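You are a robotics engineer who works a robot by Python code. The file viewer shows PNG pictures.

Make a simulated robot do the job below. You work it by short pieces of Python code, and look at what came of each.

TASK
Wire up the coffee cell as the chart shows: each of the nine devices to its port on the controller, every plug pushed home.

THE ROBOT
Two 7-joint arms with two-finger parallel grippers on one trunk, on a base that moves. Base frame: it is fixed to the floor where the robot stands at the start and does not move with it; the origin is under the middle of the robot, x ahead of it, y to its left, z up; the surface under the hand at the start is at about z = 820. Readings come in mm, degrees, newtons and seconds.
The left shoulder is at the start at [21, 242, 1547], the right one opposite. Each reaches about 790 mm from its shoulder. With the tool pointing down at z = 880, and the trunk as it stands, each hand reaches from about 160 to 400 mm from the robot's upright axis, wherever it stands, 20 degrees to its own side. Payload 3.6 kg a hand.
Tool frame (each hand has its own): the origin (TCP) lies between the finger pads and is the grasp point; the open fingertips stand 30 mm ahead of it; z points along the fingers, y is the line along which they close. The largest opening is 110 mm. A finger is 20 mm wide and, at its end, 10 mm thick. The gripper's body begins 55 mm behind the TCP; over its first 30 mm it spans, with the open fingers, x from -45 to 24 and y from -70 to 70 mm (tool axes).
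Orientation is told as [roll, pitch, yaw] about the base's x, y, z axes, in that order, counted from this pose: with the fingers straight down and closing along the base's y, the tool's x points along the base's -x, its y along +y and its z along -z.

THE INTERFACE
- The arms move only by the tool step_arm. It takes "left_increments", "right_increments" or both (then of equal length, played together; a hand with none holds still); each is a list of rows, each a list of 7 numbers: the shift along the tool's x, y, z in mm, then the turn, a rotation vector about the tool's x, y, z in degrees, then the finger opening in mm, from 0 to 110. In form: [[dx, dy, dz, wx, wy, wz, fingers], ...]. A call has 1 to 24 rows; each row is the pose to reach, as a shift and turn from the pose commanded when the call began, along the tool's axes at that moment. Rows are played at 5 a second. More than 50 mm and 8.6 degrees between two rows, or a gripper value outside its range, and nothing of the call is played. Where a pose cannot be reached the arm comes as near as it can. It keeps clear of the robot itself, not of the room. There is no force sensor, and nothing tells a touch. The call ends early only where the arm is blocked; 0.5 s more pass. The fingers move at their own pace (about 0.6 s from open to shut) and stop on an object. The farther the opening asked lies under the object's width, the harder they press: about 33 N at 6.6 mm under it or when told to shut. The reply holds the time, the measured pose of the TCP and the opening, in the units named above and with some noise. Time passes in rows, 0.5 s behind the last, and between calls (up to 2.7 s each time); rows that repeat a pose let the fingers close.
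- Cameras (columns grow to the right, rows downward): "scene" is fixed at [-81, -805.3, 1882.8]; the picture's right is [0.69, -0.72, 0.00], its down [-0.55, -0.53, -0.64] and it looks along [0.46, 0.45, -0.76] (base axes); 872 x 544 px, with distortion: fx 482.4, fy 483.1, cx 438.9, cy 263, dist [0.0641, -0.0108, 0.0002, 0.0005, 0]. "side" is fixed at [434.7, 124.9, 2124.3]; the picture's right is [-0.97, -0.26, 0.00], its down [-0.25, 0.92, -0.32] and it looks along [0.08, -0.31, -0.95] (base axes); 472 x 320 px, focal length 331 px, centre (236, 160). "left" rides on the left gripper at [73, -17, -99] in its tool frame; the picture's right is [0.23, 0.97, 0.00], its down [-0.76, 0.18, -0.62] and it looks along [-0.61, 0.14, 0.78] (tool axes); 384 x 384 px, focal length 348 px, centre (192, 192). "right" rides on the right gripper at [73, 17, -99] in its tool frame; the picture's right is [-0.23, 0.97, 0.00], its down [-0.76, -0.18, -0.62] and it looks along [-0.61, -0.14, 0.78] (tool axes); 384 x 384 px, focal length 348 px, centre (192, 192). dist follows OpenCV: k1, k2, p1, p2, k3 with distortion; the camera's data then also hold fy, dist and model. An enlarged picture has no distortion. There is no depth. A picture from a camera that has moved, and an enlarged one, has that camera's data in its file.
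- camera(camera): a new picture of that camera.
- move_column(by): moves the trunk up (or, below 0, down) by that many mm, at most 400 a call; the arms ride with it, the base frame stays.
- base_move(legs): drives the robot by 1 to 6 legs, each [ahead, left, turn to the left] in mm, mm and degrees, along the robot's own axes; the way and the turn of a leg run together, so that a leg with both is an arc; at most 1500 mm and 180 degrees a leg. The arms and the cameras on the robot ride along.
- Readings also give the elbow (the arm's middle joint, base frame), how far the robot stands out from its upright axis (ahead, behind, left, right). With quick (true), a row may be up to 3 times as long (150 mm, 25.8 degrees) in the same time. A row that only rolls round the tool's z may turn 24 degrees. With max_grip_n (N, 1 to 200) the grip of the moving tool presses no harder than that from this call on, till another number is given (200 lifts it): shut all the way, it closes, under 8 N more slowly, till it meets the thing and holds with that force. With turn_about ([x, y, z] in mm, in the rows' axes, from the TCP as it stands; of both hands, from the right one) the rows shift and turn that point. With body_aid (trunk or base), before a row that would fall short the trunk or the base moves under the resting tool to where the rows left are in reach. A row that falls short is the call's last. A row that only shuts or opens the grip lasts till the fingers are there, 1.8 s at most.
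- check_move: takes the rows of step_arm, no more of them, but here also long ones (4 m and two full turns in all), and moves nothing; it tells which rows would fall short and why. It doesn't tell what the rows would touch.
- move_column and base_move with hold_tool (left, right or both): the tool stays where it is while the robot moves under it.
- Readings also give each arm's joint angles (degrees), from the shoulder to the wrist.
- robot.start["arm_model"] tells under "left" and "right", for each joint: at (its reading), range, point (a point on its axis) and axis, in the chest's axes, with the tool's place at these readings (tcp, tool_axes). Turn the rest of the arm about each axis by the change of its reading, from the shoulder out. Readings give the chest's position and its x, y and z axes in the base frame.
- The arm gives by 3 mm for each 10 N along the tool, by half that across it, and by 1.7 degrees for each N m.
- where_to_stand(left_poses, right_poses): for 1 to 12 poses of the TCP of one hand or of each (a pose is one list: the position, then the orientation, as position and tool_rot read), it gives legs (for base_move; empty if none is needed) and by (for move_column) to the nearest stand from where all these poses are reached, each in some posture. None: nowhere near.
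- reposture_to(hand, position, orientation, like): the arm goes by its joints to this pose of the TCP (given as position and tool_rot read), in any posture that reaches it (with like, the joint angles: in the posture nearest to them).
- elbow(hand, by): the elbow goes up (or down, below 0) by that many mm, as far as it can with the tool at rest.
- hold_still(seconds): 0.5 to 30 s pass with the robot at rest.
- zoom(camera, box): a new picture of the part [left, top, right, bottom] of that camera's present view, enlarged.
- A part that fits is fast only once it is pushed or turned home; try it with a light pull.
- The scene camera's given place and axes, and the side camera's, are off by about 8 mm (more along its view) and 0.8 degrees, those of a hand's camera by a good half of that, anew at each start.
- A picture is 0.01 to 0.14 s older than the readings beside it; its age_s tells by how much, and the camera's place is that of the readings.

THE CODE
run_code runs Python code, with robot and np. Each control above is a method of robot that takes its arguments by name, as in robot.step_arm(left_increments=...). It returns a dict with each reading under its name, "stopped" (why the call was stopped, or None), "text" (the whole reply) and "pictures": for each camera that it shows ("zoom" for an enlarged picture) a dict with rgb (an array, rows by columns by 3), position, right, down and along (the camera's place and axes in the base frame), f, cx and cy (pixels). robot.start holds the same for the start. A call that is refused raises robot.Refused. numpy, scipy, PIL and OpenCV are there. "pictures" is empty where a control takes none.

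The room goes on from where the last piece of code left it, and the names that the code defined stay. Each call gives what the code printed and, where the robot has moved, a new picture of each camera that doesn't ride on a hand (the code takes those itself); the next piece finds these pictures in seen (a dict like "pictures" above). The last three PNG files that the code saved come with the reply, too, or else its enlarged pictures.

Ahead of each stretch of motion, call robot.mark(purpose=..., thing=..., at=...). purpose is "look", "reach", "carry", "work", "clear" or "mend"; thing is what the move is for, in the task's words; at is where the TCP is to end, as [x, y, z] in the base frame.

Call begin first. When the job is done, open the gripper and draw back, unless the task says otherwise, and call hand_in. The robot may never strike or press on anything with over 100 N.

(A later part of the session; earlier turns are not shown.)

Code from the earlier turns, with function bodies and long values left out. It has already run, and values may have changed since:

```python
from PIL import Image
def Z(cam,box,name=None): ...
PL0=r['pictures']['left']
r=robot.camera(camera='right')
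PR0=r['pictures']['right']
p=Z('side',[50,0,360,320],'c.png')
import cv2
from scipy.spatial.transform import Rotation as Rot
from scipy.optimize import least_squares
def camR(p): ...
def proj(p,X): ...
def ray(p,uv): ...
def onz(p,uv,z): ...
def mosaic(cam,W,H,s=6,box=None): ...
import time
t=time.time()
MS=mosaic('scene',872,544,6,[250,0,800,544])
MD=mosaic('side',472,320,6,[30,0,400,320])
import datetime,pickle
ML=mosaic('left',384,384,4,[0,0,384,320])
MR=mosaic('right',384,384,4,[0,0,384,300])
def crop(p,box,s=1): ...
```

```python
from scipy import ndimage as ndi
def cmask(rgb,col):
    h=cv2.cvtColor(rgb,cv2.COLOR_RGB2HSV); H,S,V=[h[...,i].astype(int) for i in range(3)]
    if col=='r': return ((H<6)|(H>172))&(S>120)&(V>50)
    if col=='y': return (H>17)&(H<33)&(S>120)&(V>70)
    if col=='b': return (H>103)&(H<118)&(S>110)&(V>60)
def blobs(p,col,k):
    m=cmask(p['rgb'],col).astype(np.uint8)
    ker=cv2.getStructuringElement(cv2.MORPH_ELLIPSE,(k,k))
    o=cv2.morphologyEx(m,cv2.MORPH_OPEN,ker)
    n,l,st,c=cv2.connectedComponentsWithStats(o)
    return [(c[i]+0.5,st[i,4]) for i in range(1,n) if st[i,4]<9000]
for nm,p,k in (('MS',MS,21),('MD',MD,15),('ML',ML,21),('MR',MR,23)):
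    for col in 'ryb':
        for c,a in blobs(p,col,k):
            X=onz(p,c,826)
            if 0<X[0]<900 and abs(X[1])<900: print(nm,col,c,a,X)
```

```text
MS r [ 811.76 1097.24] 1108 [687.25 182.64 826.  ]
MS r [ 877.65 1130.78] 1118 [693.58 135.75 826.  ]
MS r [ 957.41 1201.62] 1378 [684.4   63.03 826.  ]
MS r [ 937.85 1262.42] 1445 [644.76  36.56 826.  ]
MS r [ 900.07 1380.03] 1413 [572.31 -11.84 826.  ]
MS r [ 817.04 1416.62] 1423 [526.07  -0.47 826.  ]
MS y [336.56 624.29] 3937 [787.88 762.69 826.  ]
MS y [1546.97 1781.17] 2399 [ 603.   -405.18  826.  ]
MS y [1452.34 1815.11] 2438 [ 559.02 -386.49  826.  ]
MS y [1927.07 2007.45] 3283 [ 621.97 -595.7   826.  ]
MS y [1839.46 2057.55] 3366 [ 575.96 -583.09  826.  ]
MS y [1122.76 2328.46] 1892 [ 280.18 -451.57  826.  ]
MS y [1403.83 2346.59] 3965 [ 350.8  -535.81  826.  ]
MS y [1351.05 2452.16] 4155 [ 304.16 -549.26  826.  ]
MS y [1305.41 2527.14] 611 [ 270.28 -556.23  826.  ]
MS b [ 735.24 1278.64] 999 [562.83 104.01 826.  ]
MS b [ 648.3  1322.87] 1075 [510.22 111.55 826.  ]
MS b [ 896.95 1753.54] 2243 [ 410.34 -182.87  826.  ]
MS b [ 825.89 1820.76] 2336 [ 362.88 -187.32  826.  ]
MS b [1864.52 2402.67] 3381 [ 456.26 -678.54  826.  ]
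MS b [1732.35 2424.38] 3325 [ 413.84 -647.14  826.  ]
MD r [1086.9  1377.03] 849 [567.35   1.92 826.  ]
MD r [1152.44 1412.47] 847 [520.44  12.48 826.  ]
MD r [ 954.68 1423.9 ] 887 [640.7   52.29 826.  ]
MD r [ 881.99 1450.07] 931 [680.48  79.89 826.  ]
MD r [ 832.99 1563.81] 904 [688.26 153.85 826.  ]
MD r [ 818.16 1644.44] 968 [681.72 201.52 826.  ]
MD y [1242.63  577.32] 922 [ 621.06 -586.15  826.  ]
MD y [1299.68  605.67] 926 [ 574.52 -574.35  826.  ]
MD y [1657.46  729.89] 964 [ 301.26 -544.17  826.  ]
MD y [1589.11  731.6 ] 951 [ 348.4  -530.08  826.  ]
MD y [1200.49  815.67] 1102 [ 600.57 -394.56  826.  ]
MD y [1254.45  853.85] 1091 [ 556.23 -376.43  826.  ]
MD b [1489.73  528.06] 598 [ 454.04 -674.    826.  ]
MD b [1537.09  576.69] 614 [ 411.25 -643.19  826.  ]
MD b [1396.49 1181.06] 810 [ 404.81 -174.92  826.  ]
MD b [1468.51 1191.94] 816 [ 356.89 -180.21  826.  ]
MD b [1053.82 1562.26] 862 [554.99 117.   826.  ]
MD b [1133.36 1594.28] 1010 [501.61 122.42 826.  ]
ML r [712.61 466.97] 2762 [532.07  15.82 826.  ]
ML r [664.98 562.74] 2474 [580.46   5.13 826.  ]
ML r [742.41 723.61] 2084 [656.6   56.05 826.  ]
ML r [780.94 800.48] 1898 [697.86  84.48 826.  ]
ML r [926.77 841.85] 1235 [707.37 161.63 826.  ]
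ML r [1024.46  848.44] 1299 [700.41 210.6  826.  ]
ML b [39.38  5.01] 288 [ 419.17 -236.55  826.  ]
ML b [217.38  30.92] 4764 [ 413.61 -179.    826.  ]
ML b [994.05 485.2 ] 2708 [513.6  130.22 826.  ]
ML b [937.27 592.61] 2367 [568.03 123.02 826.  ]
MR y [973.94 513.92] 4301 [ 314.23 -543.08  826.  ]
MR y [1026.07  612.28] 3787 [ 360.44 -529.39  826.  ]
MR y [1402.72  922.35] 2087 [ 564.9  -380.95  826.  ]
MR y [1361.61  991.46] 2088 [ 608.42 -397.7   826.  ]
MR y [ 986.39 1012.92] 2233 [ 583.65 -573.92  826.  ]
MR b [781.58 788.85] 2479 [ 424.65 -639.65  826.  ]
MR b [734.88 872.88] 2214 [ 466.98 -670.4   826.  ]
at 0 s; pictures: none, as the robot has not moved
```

```python
DEV=['CODE','ROBOT','HATCH','MENU','KEY','WRIST','ORDER','CUP','PICK']
def darkc(p,uv,r=16):
    x,y=int(uv[0]),int(uv[1]); g=p['rgb'][y-r:y+r+1,x-r:x+r+1].astype(float).mean(2)
    g=cv2.GaussianBlur(g,(0,0),0.7)
    bg=np.percentile(g,65); c=g[r-4:r+5,r-4:r+5]; mn=c.min()
    m=g<(bg+mn)/2
    l,n=ndi.label(m); iy,ix=np.unravel_index(c.argmin(),c.shape); k=l[r-4+iy,r-4+ix]
    mm=ndi.binary_dilation(l==k,iterations=2); w=np.clip((bg-g)/(bg-mn),0,0.85)*mm
    w=np.where(w>0.15,w-0.15,0)
    yy,xx=np.mgrid[:2*r+1,:2*r+1]
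    return np.array([(w*xx).sum()/w.sum()+x-r+0.5,(w*yy).sum()/w.sum()+y-r+0.5])
sS=[(484,350),(524,389),(568,431),(616,479),(665,527),(722,580),(782,638),(848,702),(920,771),(561,520),(583,542),(605,565),(628,589),(652,614),(677,639),(702,667),(729,695),(757,724)]
sD=[(414,878),(477,784),(535,694),(591,610),(644,528),(697,449),(746,373),(794,300),(839,229),(564,734),(589,693),(614,654),(638,616),(662,578),(685,542),(708,507),(731,471),(753,437)]
SN=DEV+['P%d'%i for i in range(1,10)]
obs=[]
for n,a,b in zip(SN,sS,sD):
    obs.append(('MS',n,darkc(MS,np.array(a)*2.4,24))); obs.append(('MD',n,darkc(MD,np.array(b)*1.5,16)))
for n,a in (('P1',(311,918)),('P2',(211,885)),('P3',(107,851))): obs.append(('ML',n,darkc(ML,a,26)))
PP={'R1a':{'MS':(811.76,1097.24),'MD':(818.16,1644.44),'ML':(1024.46,848.44)},
'R1b':{'MS':(877.65,1130.78),'MD':(832.99,1563.81),'ML':(926.77,841.85)},
'R2a':{'MS':(957.41,1201.62),'MD':(881.99,1450.07),'ML':(780.94,800.48)},
'R2b':{'MS':(937.85,1262.42),'MD':(954.68,1423.9),'ML':(742.41,723.61)},
'R3a':{'MS':(900.07,1380.03),'MD':(1086.9,1377.03),'ML':(664.98,562.74)},
'R3b':{'MS':(817.04,1416.62),'MD':(1152.44,1412.47),'ML':(712.61,466.97)},
'Y1a':{'MS':(1546.97,1781.17),'MD':(1200.49,815.67),'MR':(1361.61,991.46)},
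'Y1b':{'MS':(1452.34,1815.11),'MD':(1254.45,853.85)},
'Y2a':{'MS':(1927.07,2007.45),'MD':(1242.63,577.32)},
'Y2b':{'MS':(1839.46,2057.55),'MD':(1299.68,605.67),'MR':(986.39,1012.92)},
'Y3a':{'MS':(1403.83,2346.59),'MD':(1589.11,731.6),'MR':(1026.07,612.28)},
'Y3b':{'MS':(1351.05,2452.16),'MD':(1657.46,729.89),'MR':(973.94,513.92)},
'B1a':{'MS':(735.24,1278.64),'MD':(1053.82,1562.26),'ML':(937.27,592.61)},
'B1b':{'MS':(648.3,1322.87),'MD':(1133.36,1594.28),'ML':(994.05,485.2)},
'B2a':{'MS':(896.95,1753.54),'MD':(1396.49,1181.06),'ML':(217.38,30.92)},
'B2b':{'MS':(825.89,1820.76),'MD':(1468.51,1191.94)},
'B3a':{'MS':(1864.52,2402.67),'MD':(1489.73,528.06),'MR':(734.88,872.88)},
'B3b':{'MS':(1732.35,2424.38),'MD':(1537.09,576.69),'MR':(781.58,788.85)}}
for n,d in PP.items():
    for c,uv in d.items(): obs.append((c,n,np.array(uv)))
CAM0=dict(MS=MS,MD=MD,ML=ML,MR=MR)
def adj(p,v):
    q=dict(p); q['position']=np.array(p['position'])+v[:3]
    R=camR(p)@Rot.from_rotvec(np.radians(v[3:6])).as_matrix().T
    q['right'],q['down'],q['along']=R; return q
def tri(cams_uv):
    A=np.zeros((3,3)); b=np.zeros(3)
    for p,uv in cams_uv:
        d=ray(p,uv); M=np.eye(3)-np.outer(d,d); A+=M; b+=M@p['position']
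    return np.linalg.solve(A,b)
names=SN+list(PP)
X0=np.array([tri([(CAM0[c],uv) for c,n2,uv in obs if n2==n]) for n in names])
cn=list(CAM0)
def res(v):
    cams={c:adj(CAM0[c],v[6*i:6*i+6]) for i,c in enumerate(cn)}
    X=v[24:].reshape(-1,3); r=[]
    for c,n,uv in obs: r+=list((proj(cams[c],X[names.index(n)])-uv)/(0.6 if n in SN else 2.0))
    for i,c in enumerate(cn):
        s=(6,0.5) if i<2 else (3,0.3)
        r+=list(v[6*i:6*i+3]/s[0])+list(v[6*i+3:6*i+6]/s[1])
    r+=list((X[:9,2]-X[:9,2].mean())/0.2)+list((X[9:18,2]-X[9:18,2].mean())/0.2)+list((X[18:,2]-X[18:,2].mean())/1.0)
    return np.array(r)
s=least_squares(res,np.r_[np.zeros(24),X0.ravel()],loss='soft_l1')
print(s.cost); print(s.x[:24].reshape(4,6))
X=s.x[24:].reshape(-1,3); W0=dict(zip(names,X))
CAM={c:adj(CAM0[c],s.x[6*i:6*i+6]) for i,c in enumerate(cn)}
for n in names: print(n,W0[n],[ (c,np.round(proj(CAM[c],W0[n])-uv,1)) for c,n2,uv in obs if n2==n])
```

```text
15.836673535127032
[[ 3.78 -1.63 -1.07  0.5  -0.39  0.65]
 [-2.27 -0.31  0.82 -0.03 -0.41 -0.02]
 [ 4.21 -0.33 -8.11 -0.07  0.01 -0.09]
 [-6.32  0.83  9.99  0.32 -0.25  0.09]]
CODE [ 813.9    53.69 1015.09] [('MS', array([ 0.1, -0.1])), ('MD', array([0.1, 0.1]))]
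ROBOT [ 791.55  -34.9  1015.09] [('MS', array([ 0.1, -0. ])), ('MD', array([0., 0.]))]
HATCH [ 769.1 -123.5 1015.1] [('MS', array([0., 0.])), ('MD', array([-0.,  0.]))]
MENU [ 746.64 -212.11 1015.09] [('MS', array([-0.,  0.])), ('MD', array([-0., -0.]))]
KEY [ 724.17 -300.68 1015.08] [('MS', array([ 0., -0.])), ('MD', array([0., 0.]))]
WRIST [ 701.72 -389.25 1015.07] [('MS', array([-0. , -0.1])), ('MD', array([ 0.1, -0.1]))]
ORDER [ 679.21 -477.81 1015.1 ] [('MS', array([0., 0.])), ('MD', array([-0. ,  0.1]))]
CUP [ 656.74 -566.22 1015.1 ] [('MS', array([0., 0.])), ('MD', array([-0.,  0.]))]
PICK [ 634.26 -654.77 1015.09] [('MS', array([0., 0.])), ('MD', array([0., 0.]))]
P1 [ 768.95 -123.4   881.17] [('MS', array([ 0., -0.])), ('MD', array([-0.,  0.])), ('ML', array([ 0. , -0.1]))]
P2 [ 757.79 -167.71  881.17] [('MS', array([0., 0.])), ('MD', array([-0. ,  0.1])), ('ML', array([-0., -0.]))]
P3 [ 746.46 -212.02  881.16] [('MS', array([-0.,  0.])), ('MD', array([ 0. , -0.1])), ('ML', array([0. , 0.1]))]
P4 [ 735.34 -256.29  881.17] [('MS', array([-0.,  0.])), ('MD', array([-0., -0.]))]
P5 [ 724.15 -300.57  881.16] [('MS', array([-0.1,  0. ])), ('MD', array([-0. , -0.1]))]
P6 [ 712.87 -344.92  881.16] [('MS', array([-0.,  0.])), ('MD', array([-0., -0.]))]
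P7 [ 701.7  -389.14  881.16] [('MS', array([-0.1,  0. ])), ('MD', array([-0. , -0.1]))]
P8 [ 690.45 -433.42  881.16] [('MS', array([-0.1, -0. ])), ('MD', array([-0. , -0.1]))]
P9 [ 679.2  -477.69  881.17] [('MS', array([-0.1,  0.1])), ('MD', array([-0.1, -0. ]))]
R1a [687.32 199.59 838.5 ] [('MS', array([-0.2, -0.6])), ('MD', array([-0.5, -0.7])), ('ML', array([ 0.2, -0.8]))]
R1b [693.87 152.44 838.53] [('MS', array([-0.3, -0.6])), ('MD', array([-0.7, -0.4])), ('ML', array([-0.1, -1. ]))]
R2a [685.35  78.87 838.36] [('MS', array([ 0.4, -0.6])), ('MD', array([ 0.6, -0.4])), ('ML', array([ 0.4, -0. ]))]
R2b [645.73  51.58 838.35] [('MS', array([ 0.4, -0.7])), ('MD', array([ 0.7, -0.2])), ('ML', array([ 0.3, -0.1]))]
R3a [573.     2.23 838.17] [('MS', array([-0.7, -0.6])), ('MD', array([0.3, 0.6])), ('ML', array([-1.2,  0.3]))]
R3b [526.45  12.69 838.24] [('MS', array([-0.7, -0.4])), ('MD', array([0.3, 0.5])), ('ML', array([-0.9,  0.4]))]
Y1a [ 605.89 -392.22  838.12] [('MS', array([0.4, 0.6])), ('MD', array([ 0.6, -0.6])), ('MR', array([1.6, 0.6]))]
Y1b [ 561.94 -373.75  838.34] [('MS', array([-0.1, -0.4])), ('MD', array([ 0.4, -0.4]))]
Y2a [ 626.   -581.64  838.43] [('MS', array([ 0.3, -0.3])), ('MD', array([0.5, 0.3]))]
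Y2b [ 579.81 -569.7   838.32] [('MS', array([-0. ,  0.2])), ('MD', array([0.5, 0.4])), ('MR', array([0.1, 0.8]))]
Y3a [ 355.46 -525.5   838.31] [('MS', array([ 0.3, -0.4])), ('MD', array([ 0.9, -0.3])), ('MR', array([ 0.2, -0.1]))]
Y3b [ 309.12 -539.36  838.33] [('MS', array([ 0. , -0.6])), ('MD', array([ 0.4, -0.6])), ('MR', array([-0.1, -0.2]))]
B1a [561.06 116.07 838.73] [('MS', array([-0.2,  2.6])), ('MD', array([-0.1, -0. ])), ('ML', array([0.3, 1.1]))]
B1b [508.32 122.52 839.09] [('MS', array([-0. ,  2.4])), ('MD', array([-0.9,  1.6])), ('ML', array([-0.5,  0.2]))]
B2a [ 411.85 -173.49  838.94] [('MS', array([1.1, 0.5])), ('MD', array([ 0.4, -0.6])), ('ML', array([ 1.1, -0.2]))]
B2b [ 364.49 -178.04  838.6 ] [('MS', array([0.2, 0.2])), ('MD', array([-0. ,  0.4]))]
B3a [ 460.95 -666.17  838.93] [('MS', array([0.2, 0.1])), ('MD', array([-0.9,  1.8])), ('MR', array([-0.7, -0.3]))]
B3b [ 418.58 -635.55  838.98] [('MS', array([ 0.3, -0. ])), ('MD', array([-0.9,  1.7])), ('MR', array([-0.6, -0.6]))]
at 0 s; pictures: none, as the robot has not moved
```

```python
S=np.array([W0[n] for n in SN])
uvec=(W0['CODE']-W0['PICK']); uvec[2]=0; uvec/=np.linalg.norm(uvec); nvec=np.array([uvec[1],-uvec[0],0]); 
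YAW=np.degrees(np.arctan2(nvec[1],nvec[0])); print(nvec,uvec,YAW)
O=W0['P5']*[1,1,0]
def toP(X): X=np.asarray(X)-O; return np.stack([X@nvec,X@uvec,X[...,2]],-1)
def toB(P): P=np.asarray(P,float); return O+P[...,0:1]*nvec+P[...,1:2]*uvec+P[...,2:3]*np.array([0,0,1.])
for n in names: print(n,toP(W0[n]))
print('robot',toP([0,0,0]))
def rect(p,org,ex,ey,w,h,s):
    gx,gy=np.meshgrid((np.arange(int(w*s))+.5)/s,(np.arange(int(h*s))+.5)/s)
    X=org+gx[...,None]*ex+gy[...,None]*ey
    uv=proj(p,X).astype(np.float32)-0.5
    return cv2.remap(p['rgb'],uv[...,0],uv[...,1],cv2.INTER_CUBIC)
def topview(p,z=836,s=1.0,n0=150,u0=900,w=1700,h=700,grid=100):
    im=rect(p,toB([n0,u0,z]),-uvec,-nvec,w,h,s).copy()
    if grid:
        for u in range(-1000,1001,grid):
            x=int((u0-u)*s)
            if 0<=x<im.shape[1]: cv2.line(im,(x,0),(x,8),(0,0,0),1); cv2.putText(im,str(u),(x-15,22),0,0.45,(0,90,0),1)
            for n in range(-1000,301,grid):
                y=int((n0-n)*s); cv2.circle(im,(x,y),1,(0,0,0),-1)
        for n in range(-1000,301,grid):
            y=int((n0-n)*s); cv2.putText(im,str(n),(2,y+4),0,0.45,(0,90,0),1)
    return im
Image.fromarray(np.vstack([topview(CAM['MD']),topview(CAM['MS'])])).save('a.png')
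ims=[robot.zoom(camera='left',box=b)['pictures']['zoom'] for b in ([215,95,279,159],[145,95,209,159],[30,0,94,64],[10,195,100,285])]+[robot.zoom(camera='right',box=b)['pictures']['zoom'] for b in ([220,105,284,169],[160,175,224,239])]
Image.fromarray(np.vstack([np.hstack([i['rgb'] for i in ims[:3]]),np.hstack([i['rgb'] for i in ims[3:]])])).resize((1728,1152),Image.BICUBIC).save('b.png')
Image.fromarray(np.vstack([rect(CAM['MS'],toB([0,420,1090]),-uvec,np.array([0,0,-1.]),840,270,2),rect(CAM['ML'],toB([0,205,895]),-uvec,np.array([0,0,-1.]),140,30,12)])).save('c.png')
```

```text
[ 0.97 -0.25  0.  ] [0.25 0.97 0.  ] -14.227644126268746
CODE [  -0.08  365.45 1015.09]
ROBOT [   0.04  274.09 1015.09]
HATCH [   0.05  182.69 1015.1 ]
MENU [   0.05   91.28 1015.09]
KEY [   0.04   -0.1  1015.08]
WRIST [   0.05  -91.47 1015.07]
ORDER [  -0.01 -182.84 1015.1 ]
CUP [  -0.06 -274.06 1015.1 ]
PICK [  -0.08 -365.43 1015.09]
P1 [ -0.12 182.75 881.17]
P2 [ -0.05 137.06 881.17]
P3 [ -0.14  91.32 881.16]
P4 [ -0.04  45.67 881.17]
P5 [  0.     0.   881.16]
P6 [ -0.04 -45.75 881.16]
P7 [  0.   -91.37 881.16]
P8 [  -0.02 -137.06  881.16]
P9 [  -0.05 -182.73  881.17]
R1a [-158.63  475.77  838.5 ]
R1b [-140.7   431.68  838.53]
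R2a [-130.87  358.27  838.36]
R2b [-162.57  322.08  838.35]
R3a [-220.94  256.37  838.17]
R3b [-268.63  255.07  838.24]
Y1a [ -92.11 -117.9   838.12]
Y1b [-139.25 -110.8   838.34]
Y2a [ -26.06 -296.57  838.43]
Y2b [ -73.77 -296.35  838.32]
Y3a [-302.11 -308.64  838.31]
Y3b [-343.62 -333.46  838.33]
B1a [-260.49  363.78  838.73]
B1b [-313.2   357.07  839.09]
B2a [-333.96   46.43  838.94]
B2b [-378.75   30.38  838.6 ]
B3a [-165.27 -419.07  838.93]
B3b [-213.87 -399.8   838.98]
robot [-775.81  113.38    0.  ]
at 0 s; pictures: a.png, b.png, c.png
```

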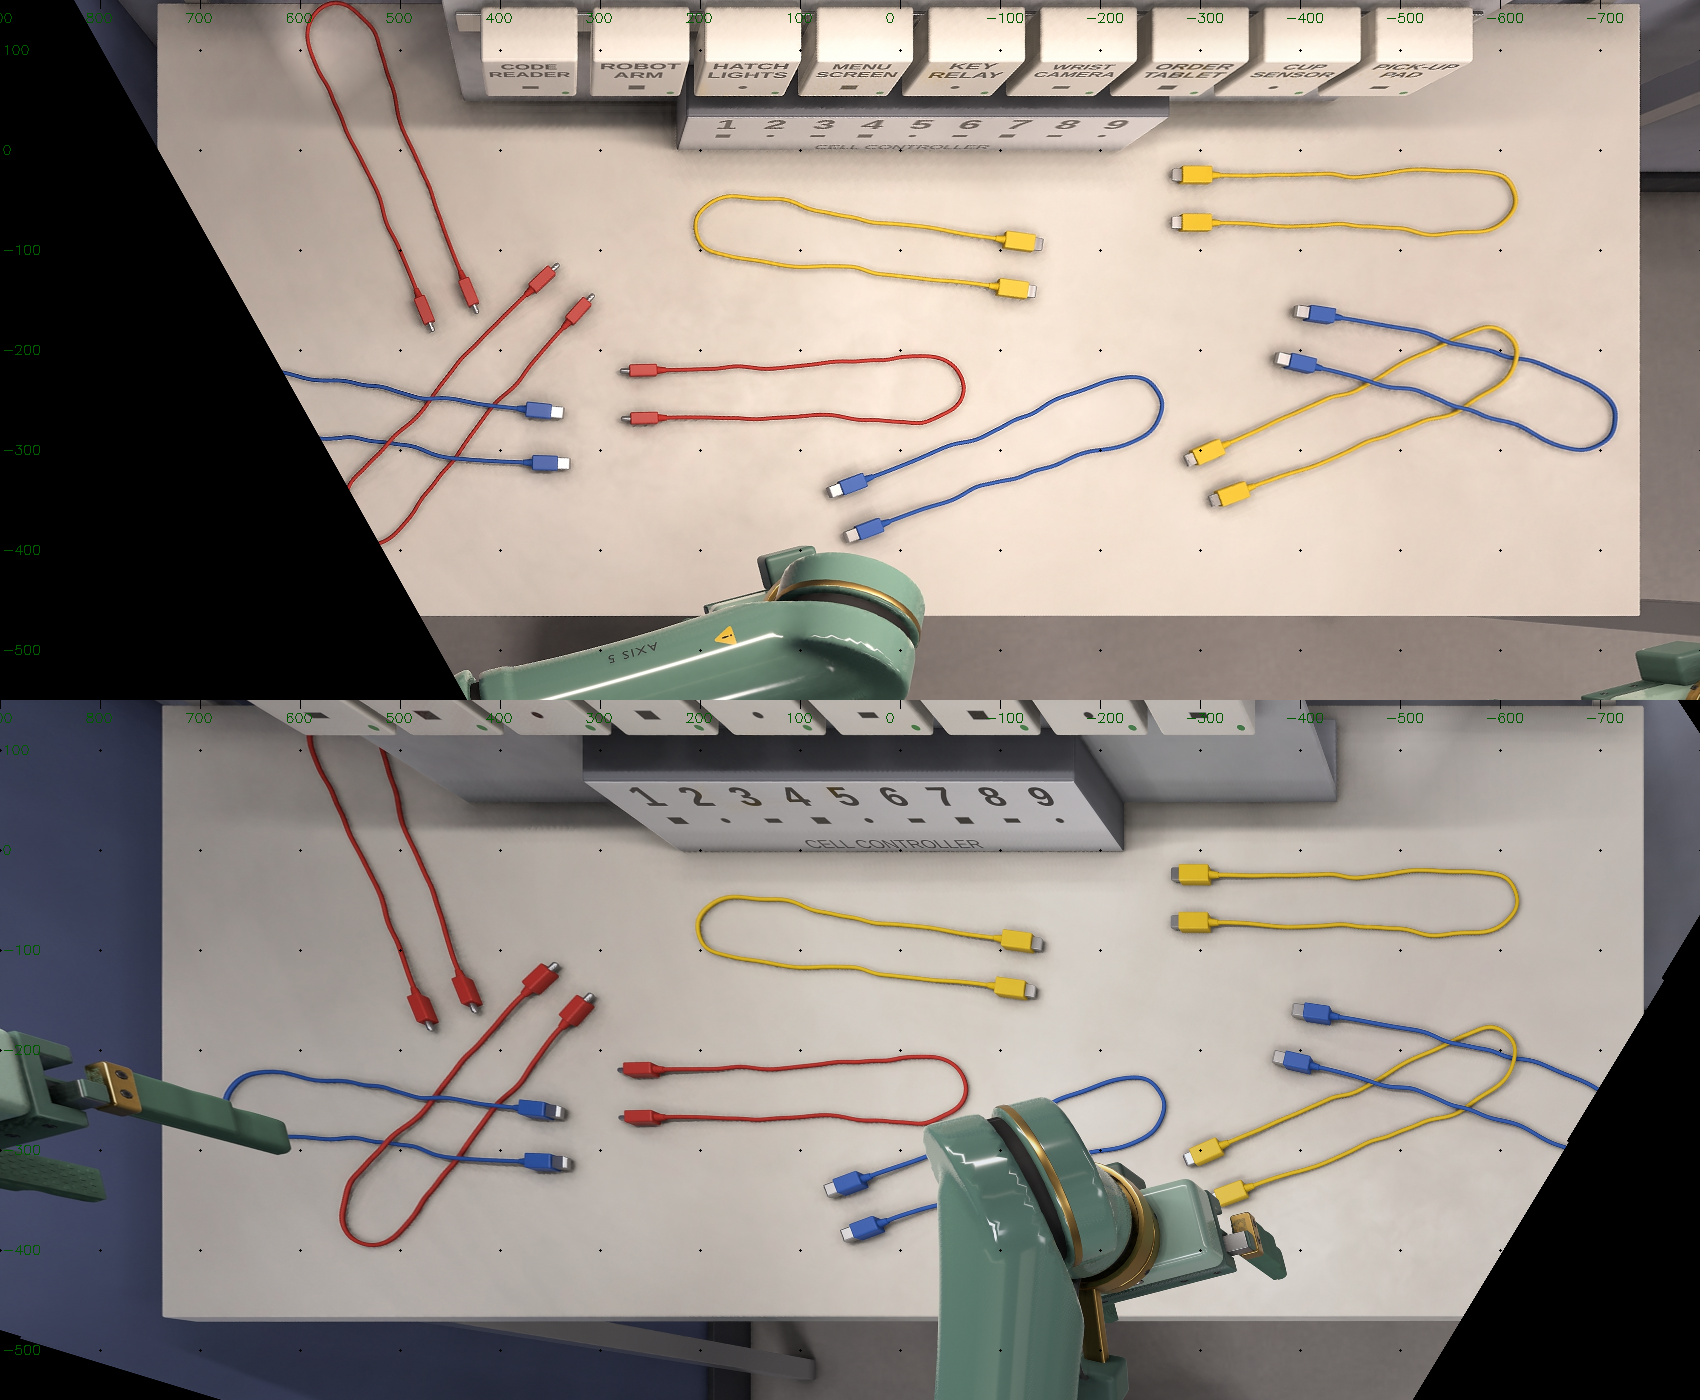

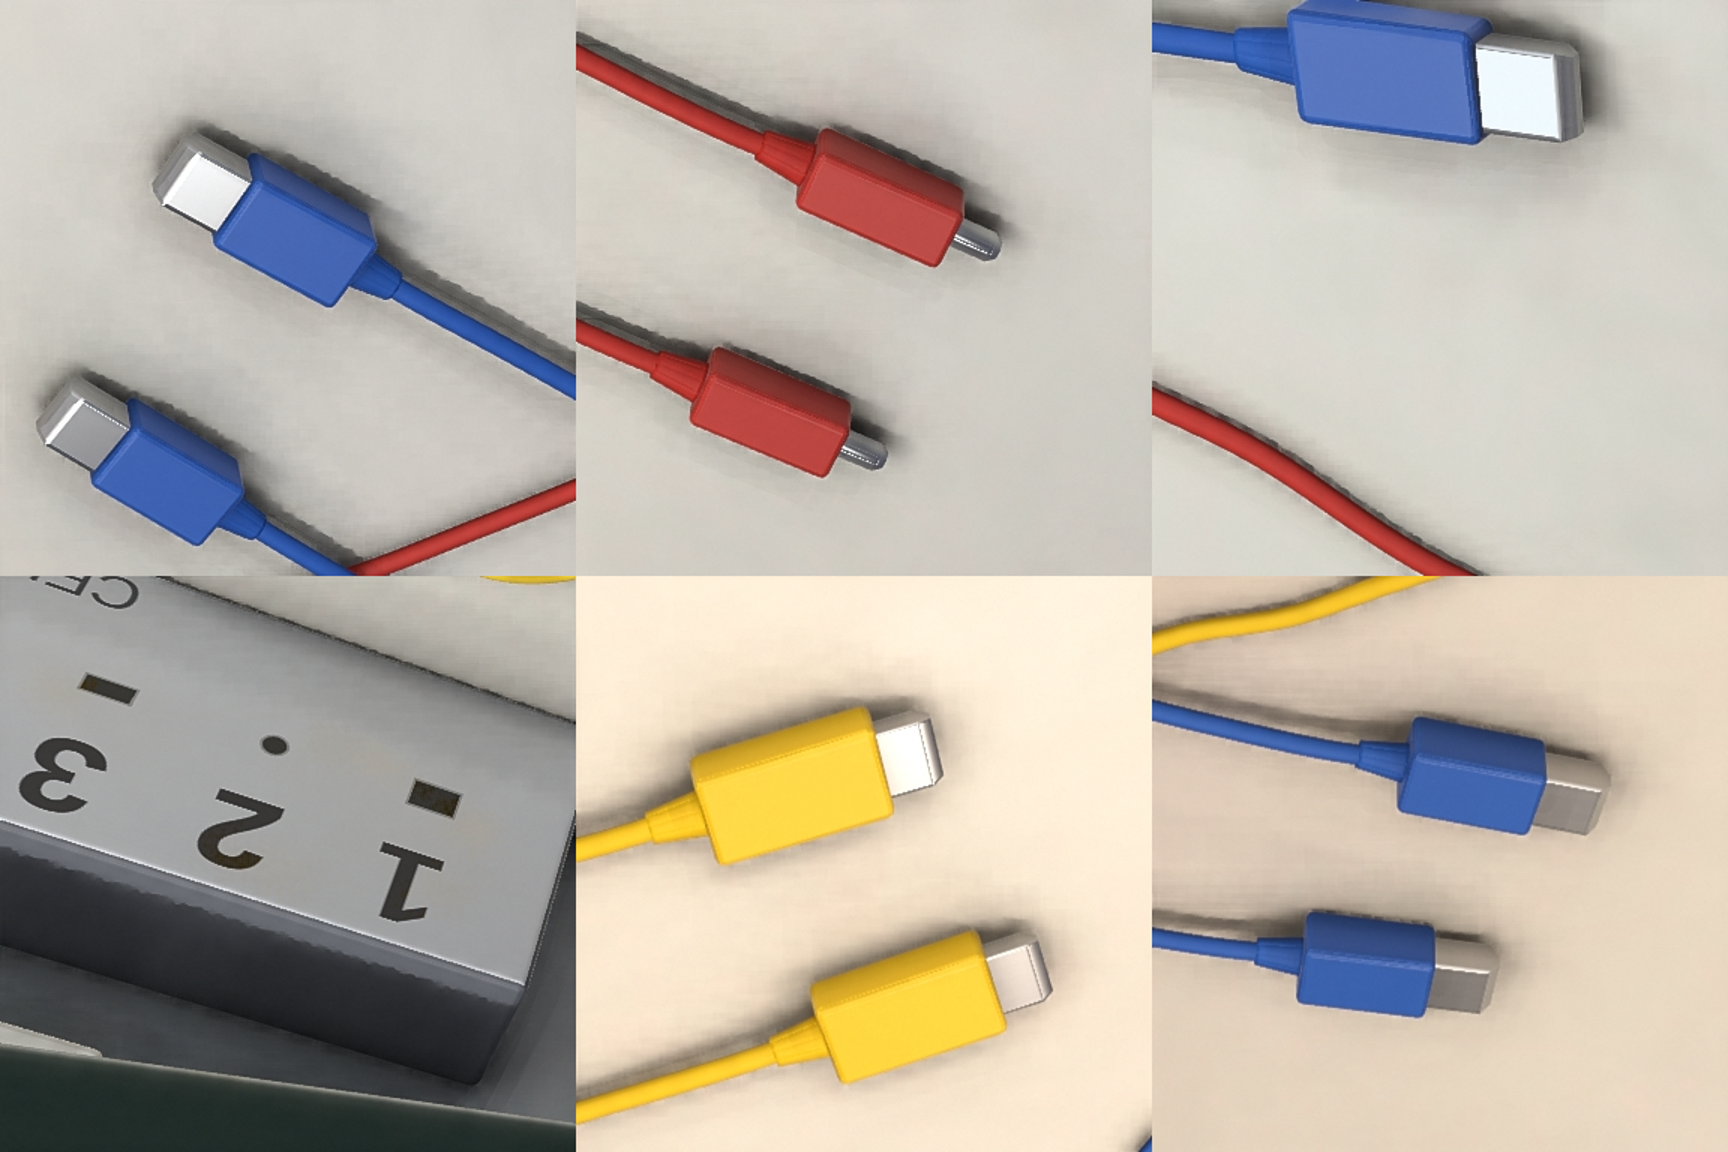

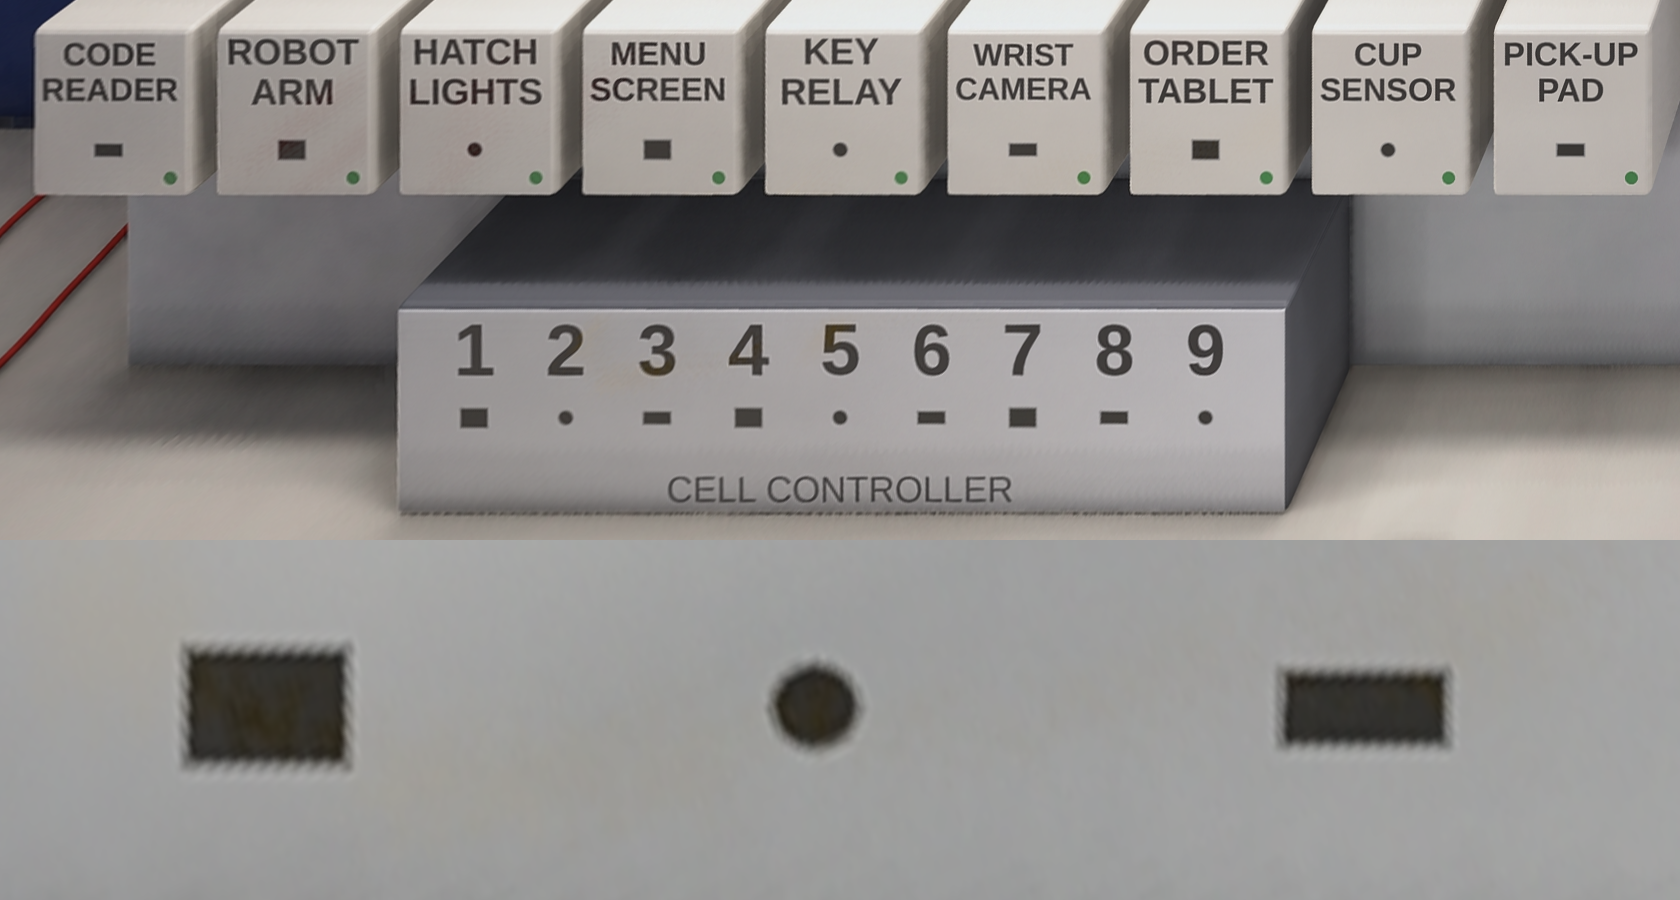

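```python
p=robot.zoom(camera='scene',box=[0,0,872,544])['pictures']['zoom']
MB=mosaic('scene',872,544,2.5,[0,0,520,544])
Image.fromarray(MB['rgb']).save('a.png')
R0=np.array([[-1,0,0],[0,1,0],[0,0,-1.]])
def rpy2R(rpy): return Rot.from_euler('xyz',rpy,degrees=True).as_matrix()@R0
def R2rpy(R): return Rot.from_matrix(R@R0.T).as_euler('xyz',degrees=True)
def toolR(yawP,th=25,roll=0):
    # yawP: plug heading in panel frame (0 = into the panel, + to the left); th: tilt of fingers forward
    return Rot.from_euler('z',YAW+yawP,degrees=True).as_matrix()@Rot.from_euler('x',roll,degrees=True).as_matrix()@Rot.from_euler('y',-th,degrees=True).as_matrix()@R0
print(toolR(0), R2rpy(toolR(0)))
def pose(Pn,R): return [float(v) for v in list(toB(Pn))+list(R2rpy(R))]
r=robot.where_to_stand(left_poses=[pose([-30,183,903],toolR(0)),pose([-30,0,903],toolR(0)),pose([-30,365,1037],toolR(0))],right_poses=[pose([-30,-183,903],toolR(0)),pose([-30,-365,1037],toolR(0))])
print(r['text'])
r=robot.where_to_stand(left_poses=[pose([-30,183,903],toolR(0)),pose([-30,0,903],toolR(0))]);print(r['text'])
r=robot.where_to_stand(left_poses=[pose([-220,250,860],toolR(90))]);print(r['text'])
r=robot.where_to_stand(right_poses=[pose([-220,250,860],toolR(90))]);print(r['text'])
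r=robot.where_to_stand(left_poses=[pose([-140,430,860],toolR(-160))]);print(r['text'])
```

```text
[[-0.88  0.25  0.41]
 [ 0.22  0.97 -0.1 ]
 [-0.42  0.   -0.91]] [  0.   -25.   -14.23]
legs: [[150.0, -225.0, 0.0]]
by: -400.0
legs: [[150.0, -225.0, 0.0]]
by: -400.0
legs: [[75.0, -75.0, 0.0]]
by: -400.0
legs: []
by: -500.0
legs: [[225.0, 0.0, 0.0], [0.0, 0.0, -15.0]]
by: -300.0
at 0 s; pictures: scene, side, a.png
```

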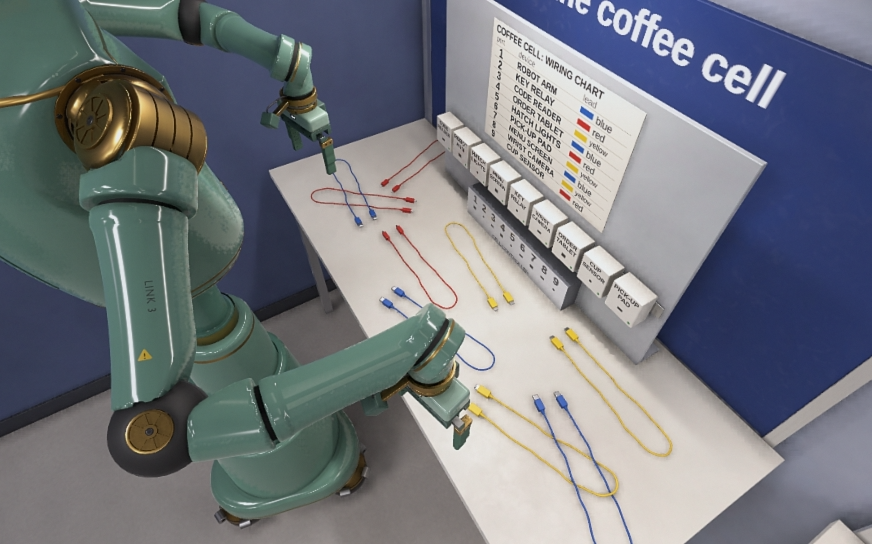

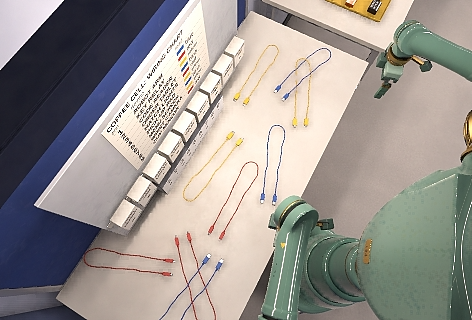

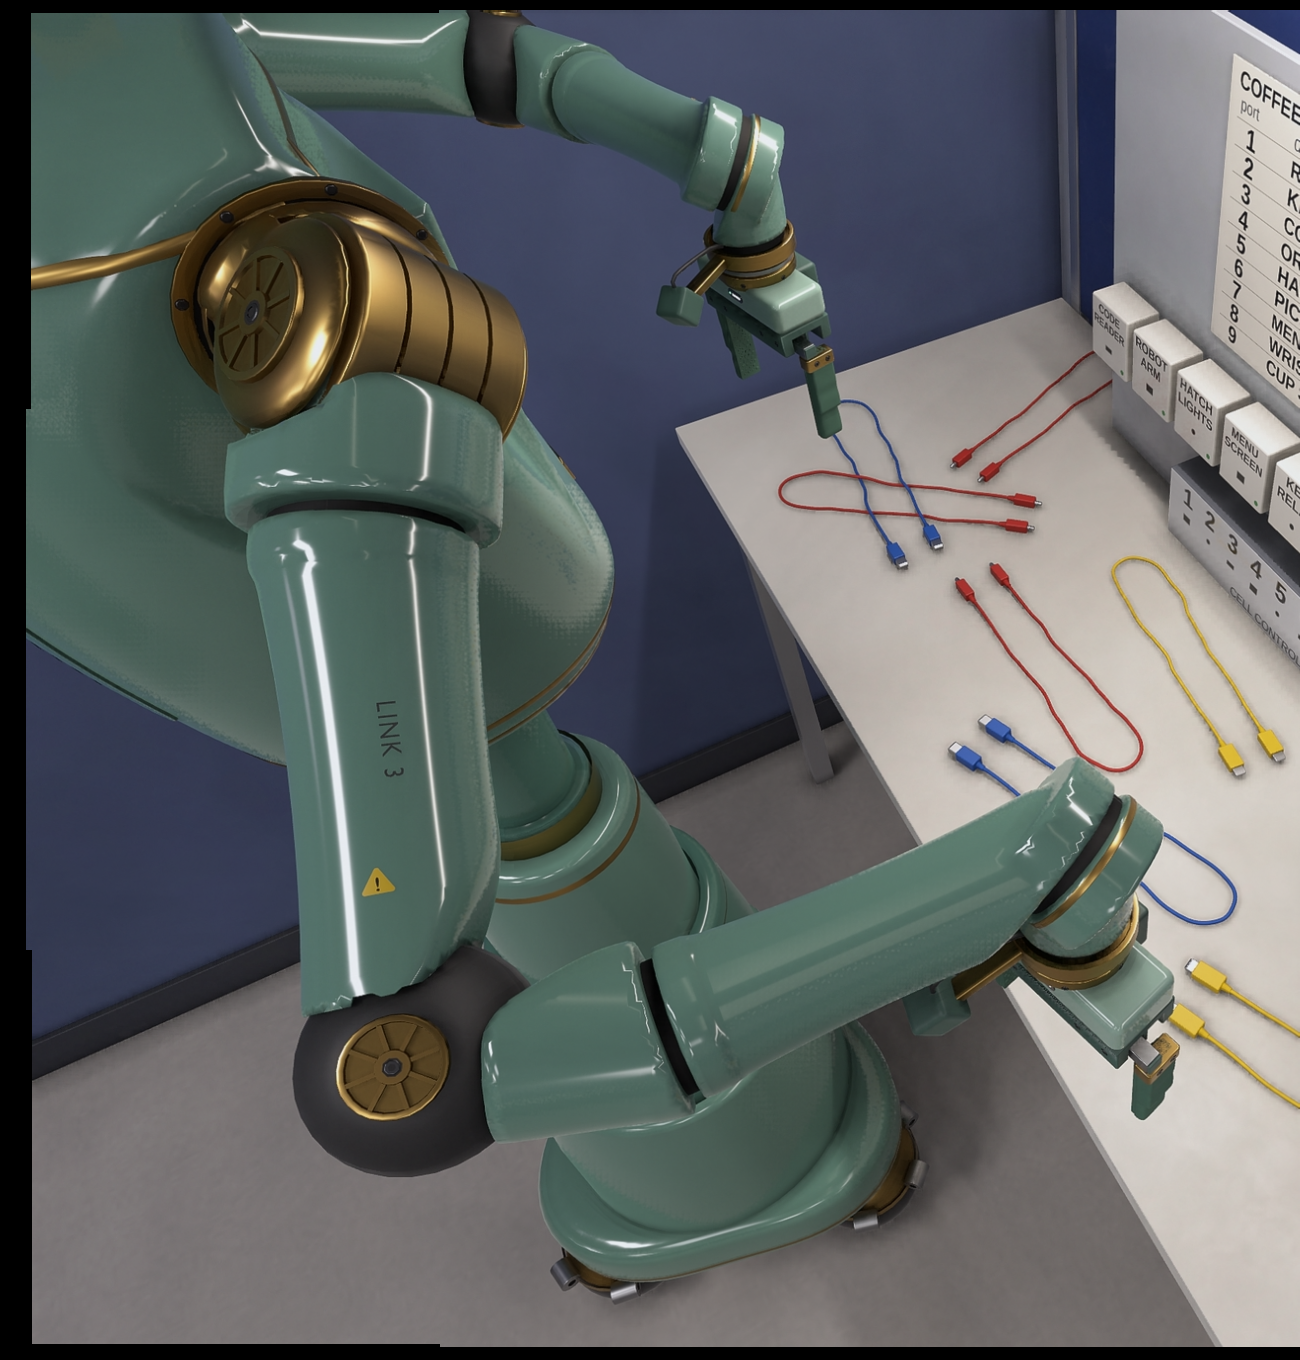

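```python
MBc=adj(MB,s.x[0:6])
def axisdist(p,uv,ax=(-2.8,1.0)):
    d=ray(p,np.array(uv,float)); o=p['position'][:2]-np.array(ax); t=-(o@d[:2])/(d[:2]@d[:2]); X=p['position']+t*d; return X,np.hypot(*(X[:2]-ax))
for uv in [(560,450),(595,510),(613,570),(605,630),(575,680),(545,705),(563,735),(600,745),(640,785),(680,830),(720,860),(755,915),(850,1020),(890,1080),(900,1130)]:
    print(uv,*axisdist(MBc,uv))
print('label',tri([(MBc,np.array([566,464.])),(CAM['MD'],np.array([1350,1005.])*1.5)]))
for uv in [(1310,1040),(1270,1060),(1195,1080),(1140,1080),(1108,1080),(1080,1090)]:
    d=ray(CAM['MD'],np.array(uv)*1.5); print(uv,[ (z,np.round(np.hypot(*onz(CAM['MD'],np.array(uv)*1.5,z)[:2]))) for z in (1400,1300,1200,1100,1000,900,800,700,600,400)])
AM=robot.start['arm_model']
class Arm:
    def __init__(s,h):
        m=AM[h]; s.h=h; s.q0=np.array(m['at']); s.rng=np.array(m['range']); s.pt=np.array(m['point']); s.ax=np.array(m['axis']); s.ax/=np.linalg.norm(s.ax,axis=1,keepdims=True)
        s.tcp=np.array(m['tcp']); U,_,Vt=np.linalg.svd(np.array(m['tool_axes']).T); s.R=U@Vt
        s.K=[np.array([[0,-a[2],a[1]],[a[2],0,-a[0]],[-a[1],a[0],0]]) for a in s.ax]; s.K2=[k@k for k in s.K]
    def fk(s,q,full=False):
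        R=np.eye(3); t=np.zeros(3); P=np.zeros((7,3)); A=np.zeros((7,3)); d=np.radians(np.asarray(q)-s.q0)
        for i in range(7):
            P[i]=R@s.pt[i]+t; A[i]=R@s.ax[i]
            R=R@(np.eye(3)+np.sin(d[i])*s.K[i]+(1-np.cos(d[i]))*s.K2[i]); t=P[i]-R@s.pt[i]
        p=R@s.tcp+t
        return (p,R@s.R,P,A) if full else (p,R@s.R)
ARM={h:Arm(h) for h in ('left','right')}
for h in ARM: print(h,ARM[h].fk(np.zeros(7),True))
```

```text
(560, 450) [ 138.99  -38.92 1310.76] 147.3036963924872
(595, 510) [ 144.5   -41.68 1249.83] 153.36105764415544
(613, 570) [ 139.65  -39.24 1185.99] 148.02221341999999
(605, 630) [ 116.64  -28.76 1123.24] 123.09332893262095
(575, 680) [  79.45  -15.28 1077.47] 83.84083178385413
(545, 705) [  49.63   -7.32 1062.4 ] 53.08740281387593
(563, 735) [  50.48   -7.51 1018.66] 53.95635197264973
(600, 745) [ 73.16 -13.39 987.43] 77.31030715558285
(640, 785) [ 87.75 -17.93 912.59] 92.50474750263832
(680, 830) [101.9  -22.92 821.82] 107.39980748372885
(720, 860) [123.75 -31.81 747.38] 130.73842694750468
(755, 915) [133.02 -36.04 619.09] 140.78583454417148
(850, 1020) [185.19 -65.54 293.34] 199.42351530872938
(890, 1080) [205.91 -80.33  67.99] 223.99416988397155
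(900, 1130) [ 197.07  -73.78 -141.63] 213.40035403604935
label [ 142.28   -7.67 1276.84]
(1310, 1040) [(1400, np.float64(201.0)), (1300, np.float64(167.0)), (1200, np.float64(133.0)), (1100, np.float64(101.0)), (1000, np.float64(69.0)), (900, np.float64(43.0)), (800, np.float64(37.0)), (700, np.float64(57.0)), (600, np.float64(86.0)), (400, np.float64(152.0))]
(1270, 1060) [(1400, np.float64(222.0)), (1300, np.float64(191.0)), (1200, np.float64(160.0)), (1100, np.float64(129.0)), (1000, np.float64(98.0)), (900, np.float64(67.0)), (800, np.float64(38.0)), (700, np.float64(20.0)), (600, np.float64(36.0)), (400, np.float64(95.0))]
(1195, 1080) [(1400, np.float64(262.0)), (1300, np.float64(236.0)), (1200, np.float64(211.0)), (1100, np.float64(185.0)), (1000, np.float64(159.0)), (900, np.float64(133.0)), (800, np.float64(107.0)), (700, np.float64(81.0)), (600, np.float64(55.0)), (400, np.float64(4.0))]
(1140, 1080) [(1400, np.float64(291.0)), (1300, np.float64(269.0)), (1200, np.float64(247.0)), (1100, np.float64(225.0)), (1000, np.float64(203.0)), (900, np.float64(181.0)), (800, np.float64(159.0)), (700, np.float64(137.0)), (600, np.float64(115.0)), (400, np.float64(71.0))]
(1108, 1080) [(1400, np.float64(307.0)), (1300, np.float64(288.0)), (1200, np.float64(268.0)), (1100, np.float64(248.0)), (1000, np.float64(229.0)), (900, np.float64(209.0)), (800, np.float64(189.0)), (700, np.float64(170.0)), (600, np.float64(150.0)), (400, np.float64(111.0))]
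(1080, 1090) [(1400, np.float64(322.0)), (1300, np.float64(305.0)), (1200, np.float64(287.0)), (1100, np.float64(270.0)), (1000, np.float64(252.0)), (900, np.float64(234.0)), (800, np.float64(217.0)), (700, np.float64(199.0)), (600, np.float64(182.0)), (400, np.float64(146.0))]
left (array([  19.95,  241.73, -789.89]), array([[-1., -0.,  0.],
       [-0.,  1., -0.],
       [-0., -0., -1.]]), array([[  19.7 ,  174.  ,    0.2 ],
       [  19.71,  242.  ,    0.19],
       [  19.7 ,  242.02,  -93.4 ],
       [  48.88,  242.  , -311.81],
       [  19.76,  241.94, -404.02],
       [  19.88,  241.89, -599.89],
       [  19.85,  241.8 , -654.89]]), array([[ 0.  , -1.  ,  0.  ],
       [ 1.  ,  0.  ,  0.  ],
       [-0.  ,  0.  ,  1.  ],
       [ 0.  , -1.  ,  0.  ],
       [-0.  ,  0.  ,  1.  ],
       [-0.  , -0.87,  0.5 ],
       [-0.  ,  0.  ,  1.  ]]))
right (array([  19.88, -241.68, -789.59]), array([[-1., -0.,  0.],
       [-0.,  1., -0.],
       [-0., -0., -1.]]), array([[  19.7 , -173.3 ,    0.3 ],
       [  19.71, -241.4 ,    0.3 ],
       [  19.76, -241.37,  -93.24],
       [  48.93, -241.47, -311.63],
       [  19.77, -241.53, -403.8 ],
       [  19.82, -241.64, -599.59],
       [  19.89, -241.69, -654.59]]), array([[ 0.  , -1.  ,  0.  ],
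       [-1.  ,  0.  , -0.  ],
       [ 0.  , -0.  , -1.  ],
       [-0.  , -1.  ,  0.  ],
       [ 0.  , -0.  , -1.  ],
       [ 0.  , -0.87, -0.5 ],
       [ 0.  , -0.  , -1.  ]]))
at 0 s; pictures: none, as the robot has not moved
```

```python
r=robot.camera(camera='left'); print(r.keys()); print(r['text'])
for i in range(3):
    p=robot.camera(camera='left')['pictures']['left']; print(p['position'],p['along'])
def nomcam(h):
    p=robot.start['pictures'][h]; R=rpy2R(robot.start[h+'_tool_rot']); t=np.array(robot.start[h+'_position'])
    return R.T@(p['position']-t), camR(p)@R
for h in ('left','right'): print(h,nomcam(h)[0]); print(np.round(nomcam(h)[1],4).tolist())
def tool2img(p,h,Xt):
    R=rpy2R(robot.start[h+'_tool_rot']); t=np.array(robot.start[h+'_position']); return proj(p,t+np.asarray(Xt,float)@R.T)
out=[]
for h,M in (('left',ML),('right',MR)):
    im=M['rgb'].copy(); im=(255*(im/255.)**0.55).astype(np.uint8)
    for sy in (-55,55):
        pts=tool2img(M,h,[[10,sy,-30],[10,sy,30],[-10,sy,30],[-10,sy,-30]])
        cv2.polylines(im,[np.round(pts-0.5).astype(np.int32)],False,(255,0,255),1)
    out.append(im)
Image.fromarray(out[0]).save('a.png'); Image.fromarray(out[1]).save('b.png')
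p=robot.zoom(camera='scene',box=[240,60,385,180])['pictures']['zoom']; q=robot.zoom(camera='scene',box=[350,340,495,460])['pictures']['zoom']
Image.fromarray(np.vstack([p['rgb'],q['rgb']])).resize((1308,1635),Image.BICUBIC).save('c.png')
```

```text
dict_keys(['stopped', 'text', 'taken', 'pictures'])
taken
[ 276.2  -21.5 1346.8] [ 0.61  0.14 -0.78]
[ 276.2  -21.5 1346.8] [ 0.61  0.14 -0.78]
[ 276.2  -21.5 1346.8] [ 0.61  0.14 -0.78]
left [ 71.76 -17.45 -99.8 ]
[[0.2255, 0.9742, -0.0007], [-0.7624, 0.1761, -0.6227], [-0.6066, 0.1409, 0.7824]]
right [ 71.97  19.33 -98.5 ]
[[-0.2276, 0.9738, 0.0023], [-0.7623, -0.1767, -0.6227], [-0.6059, -0.1435, 0.7825]]
at 0 s; pictures: a.png, b.png, c.png
```

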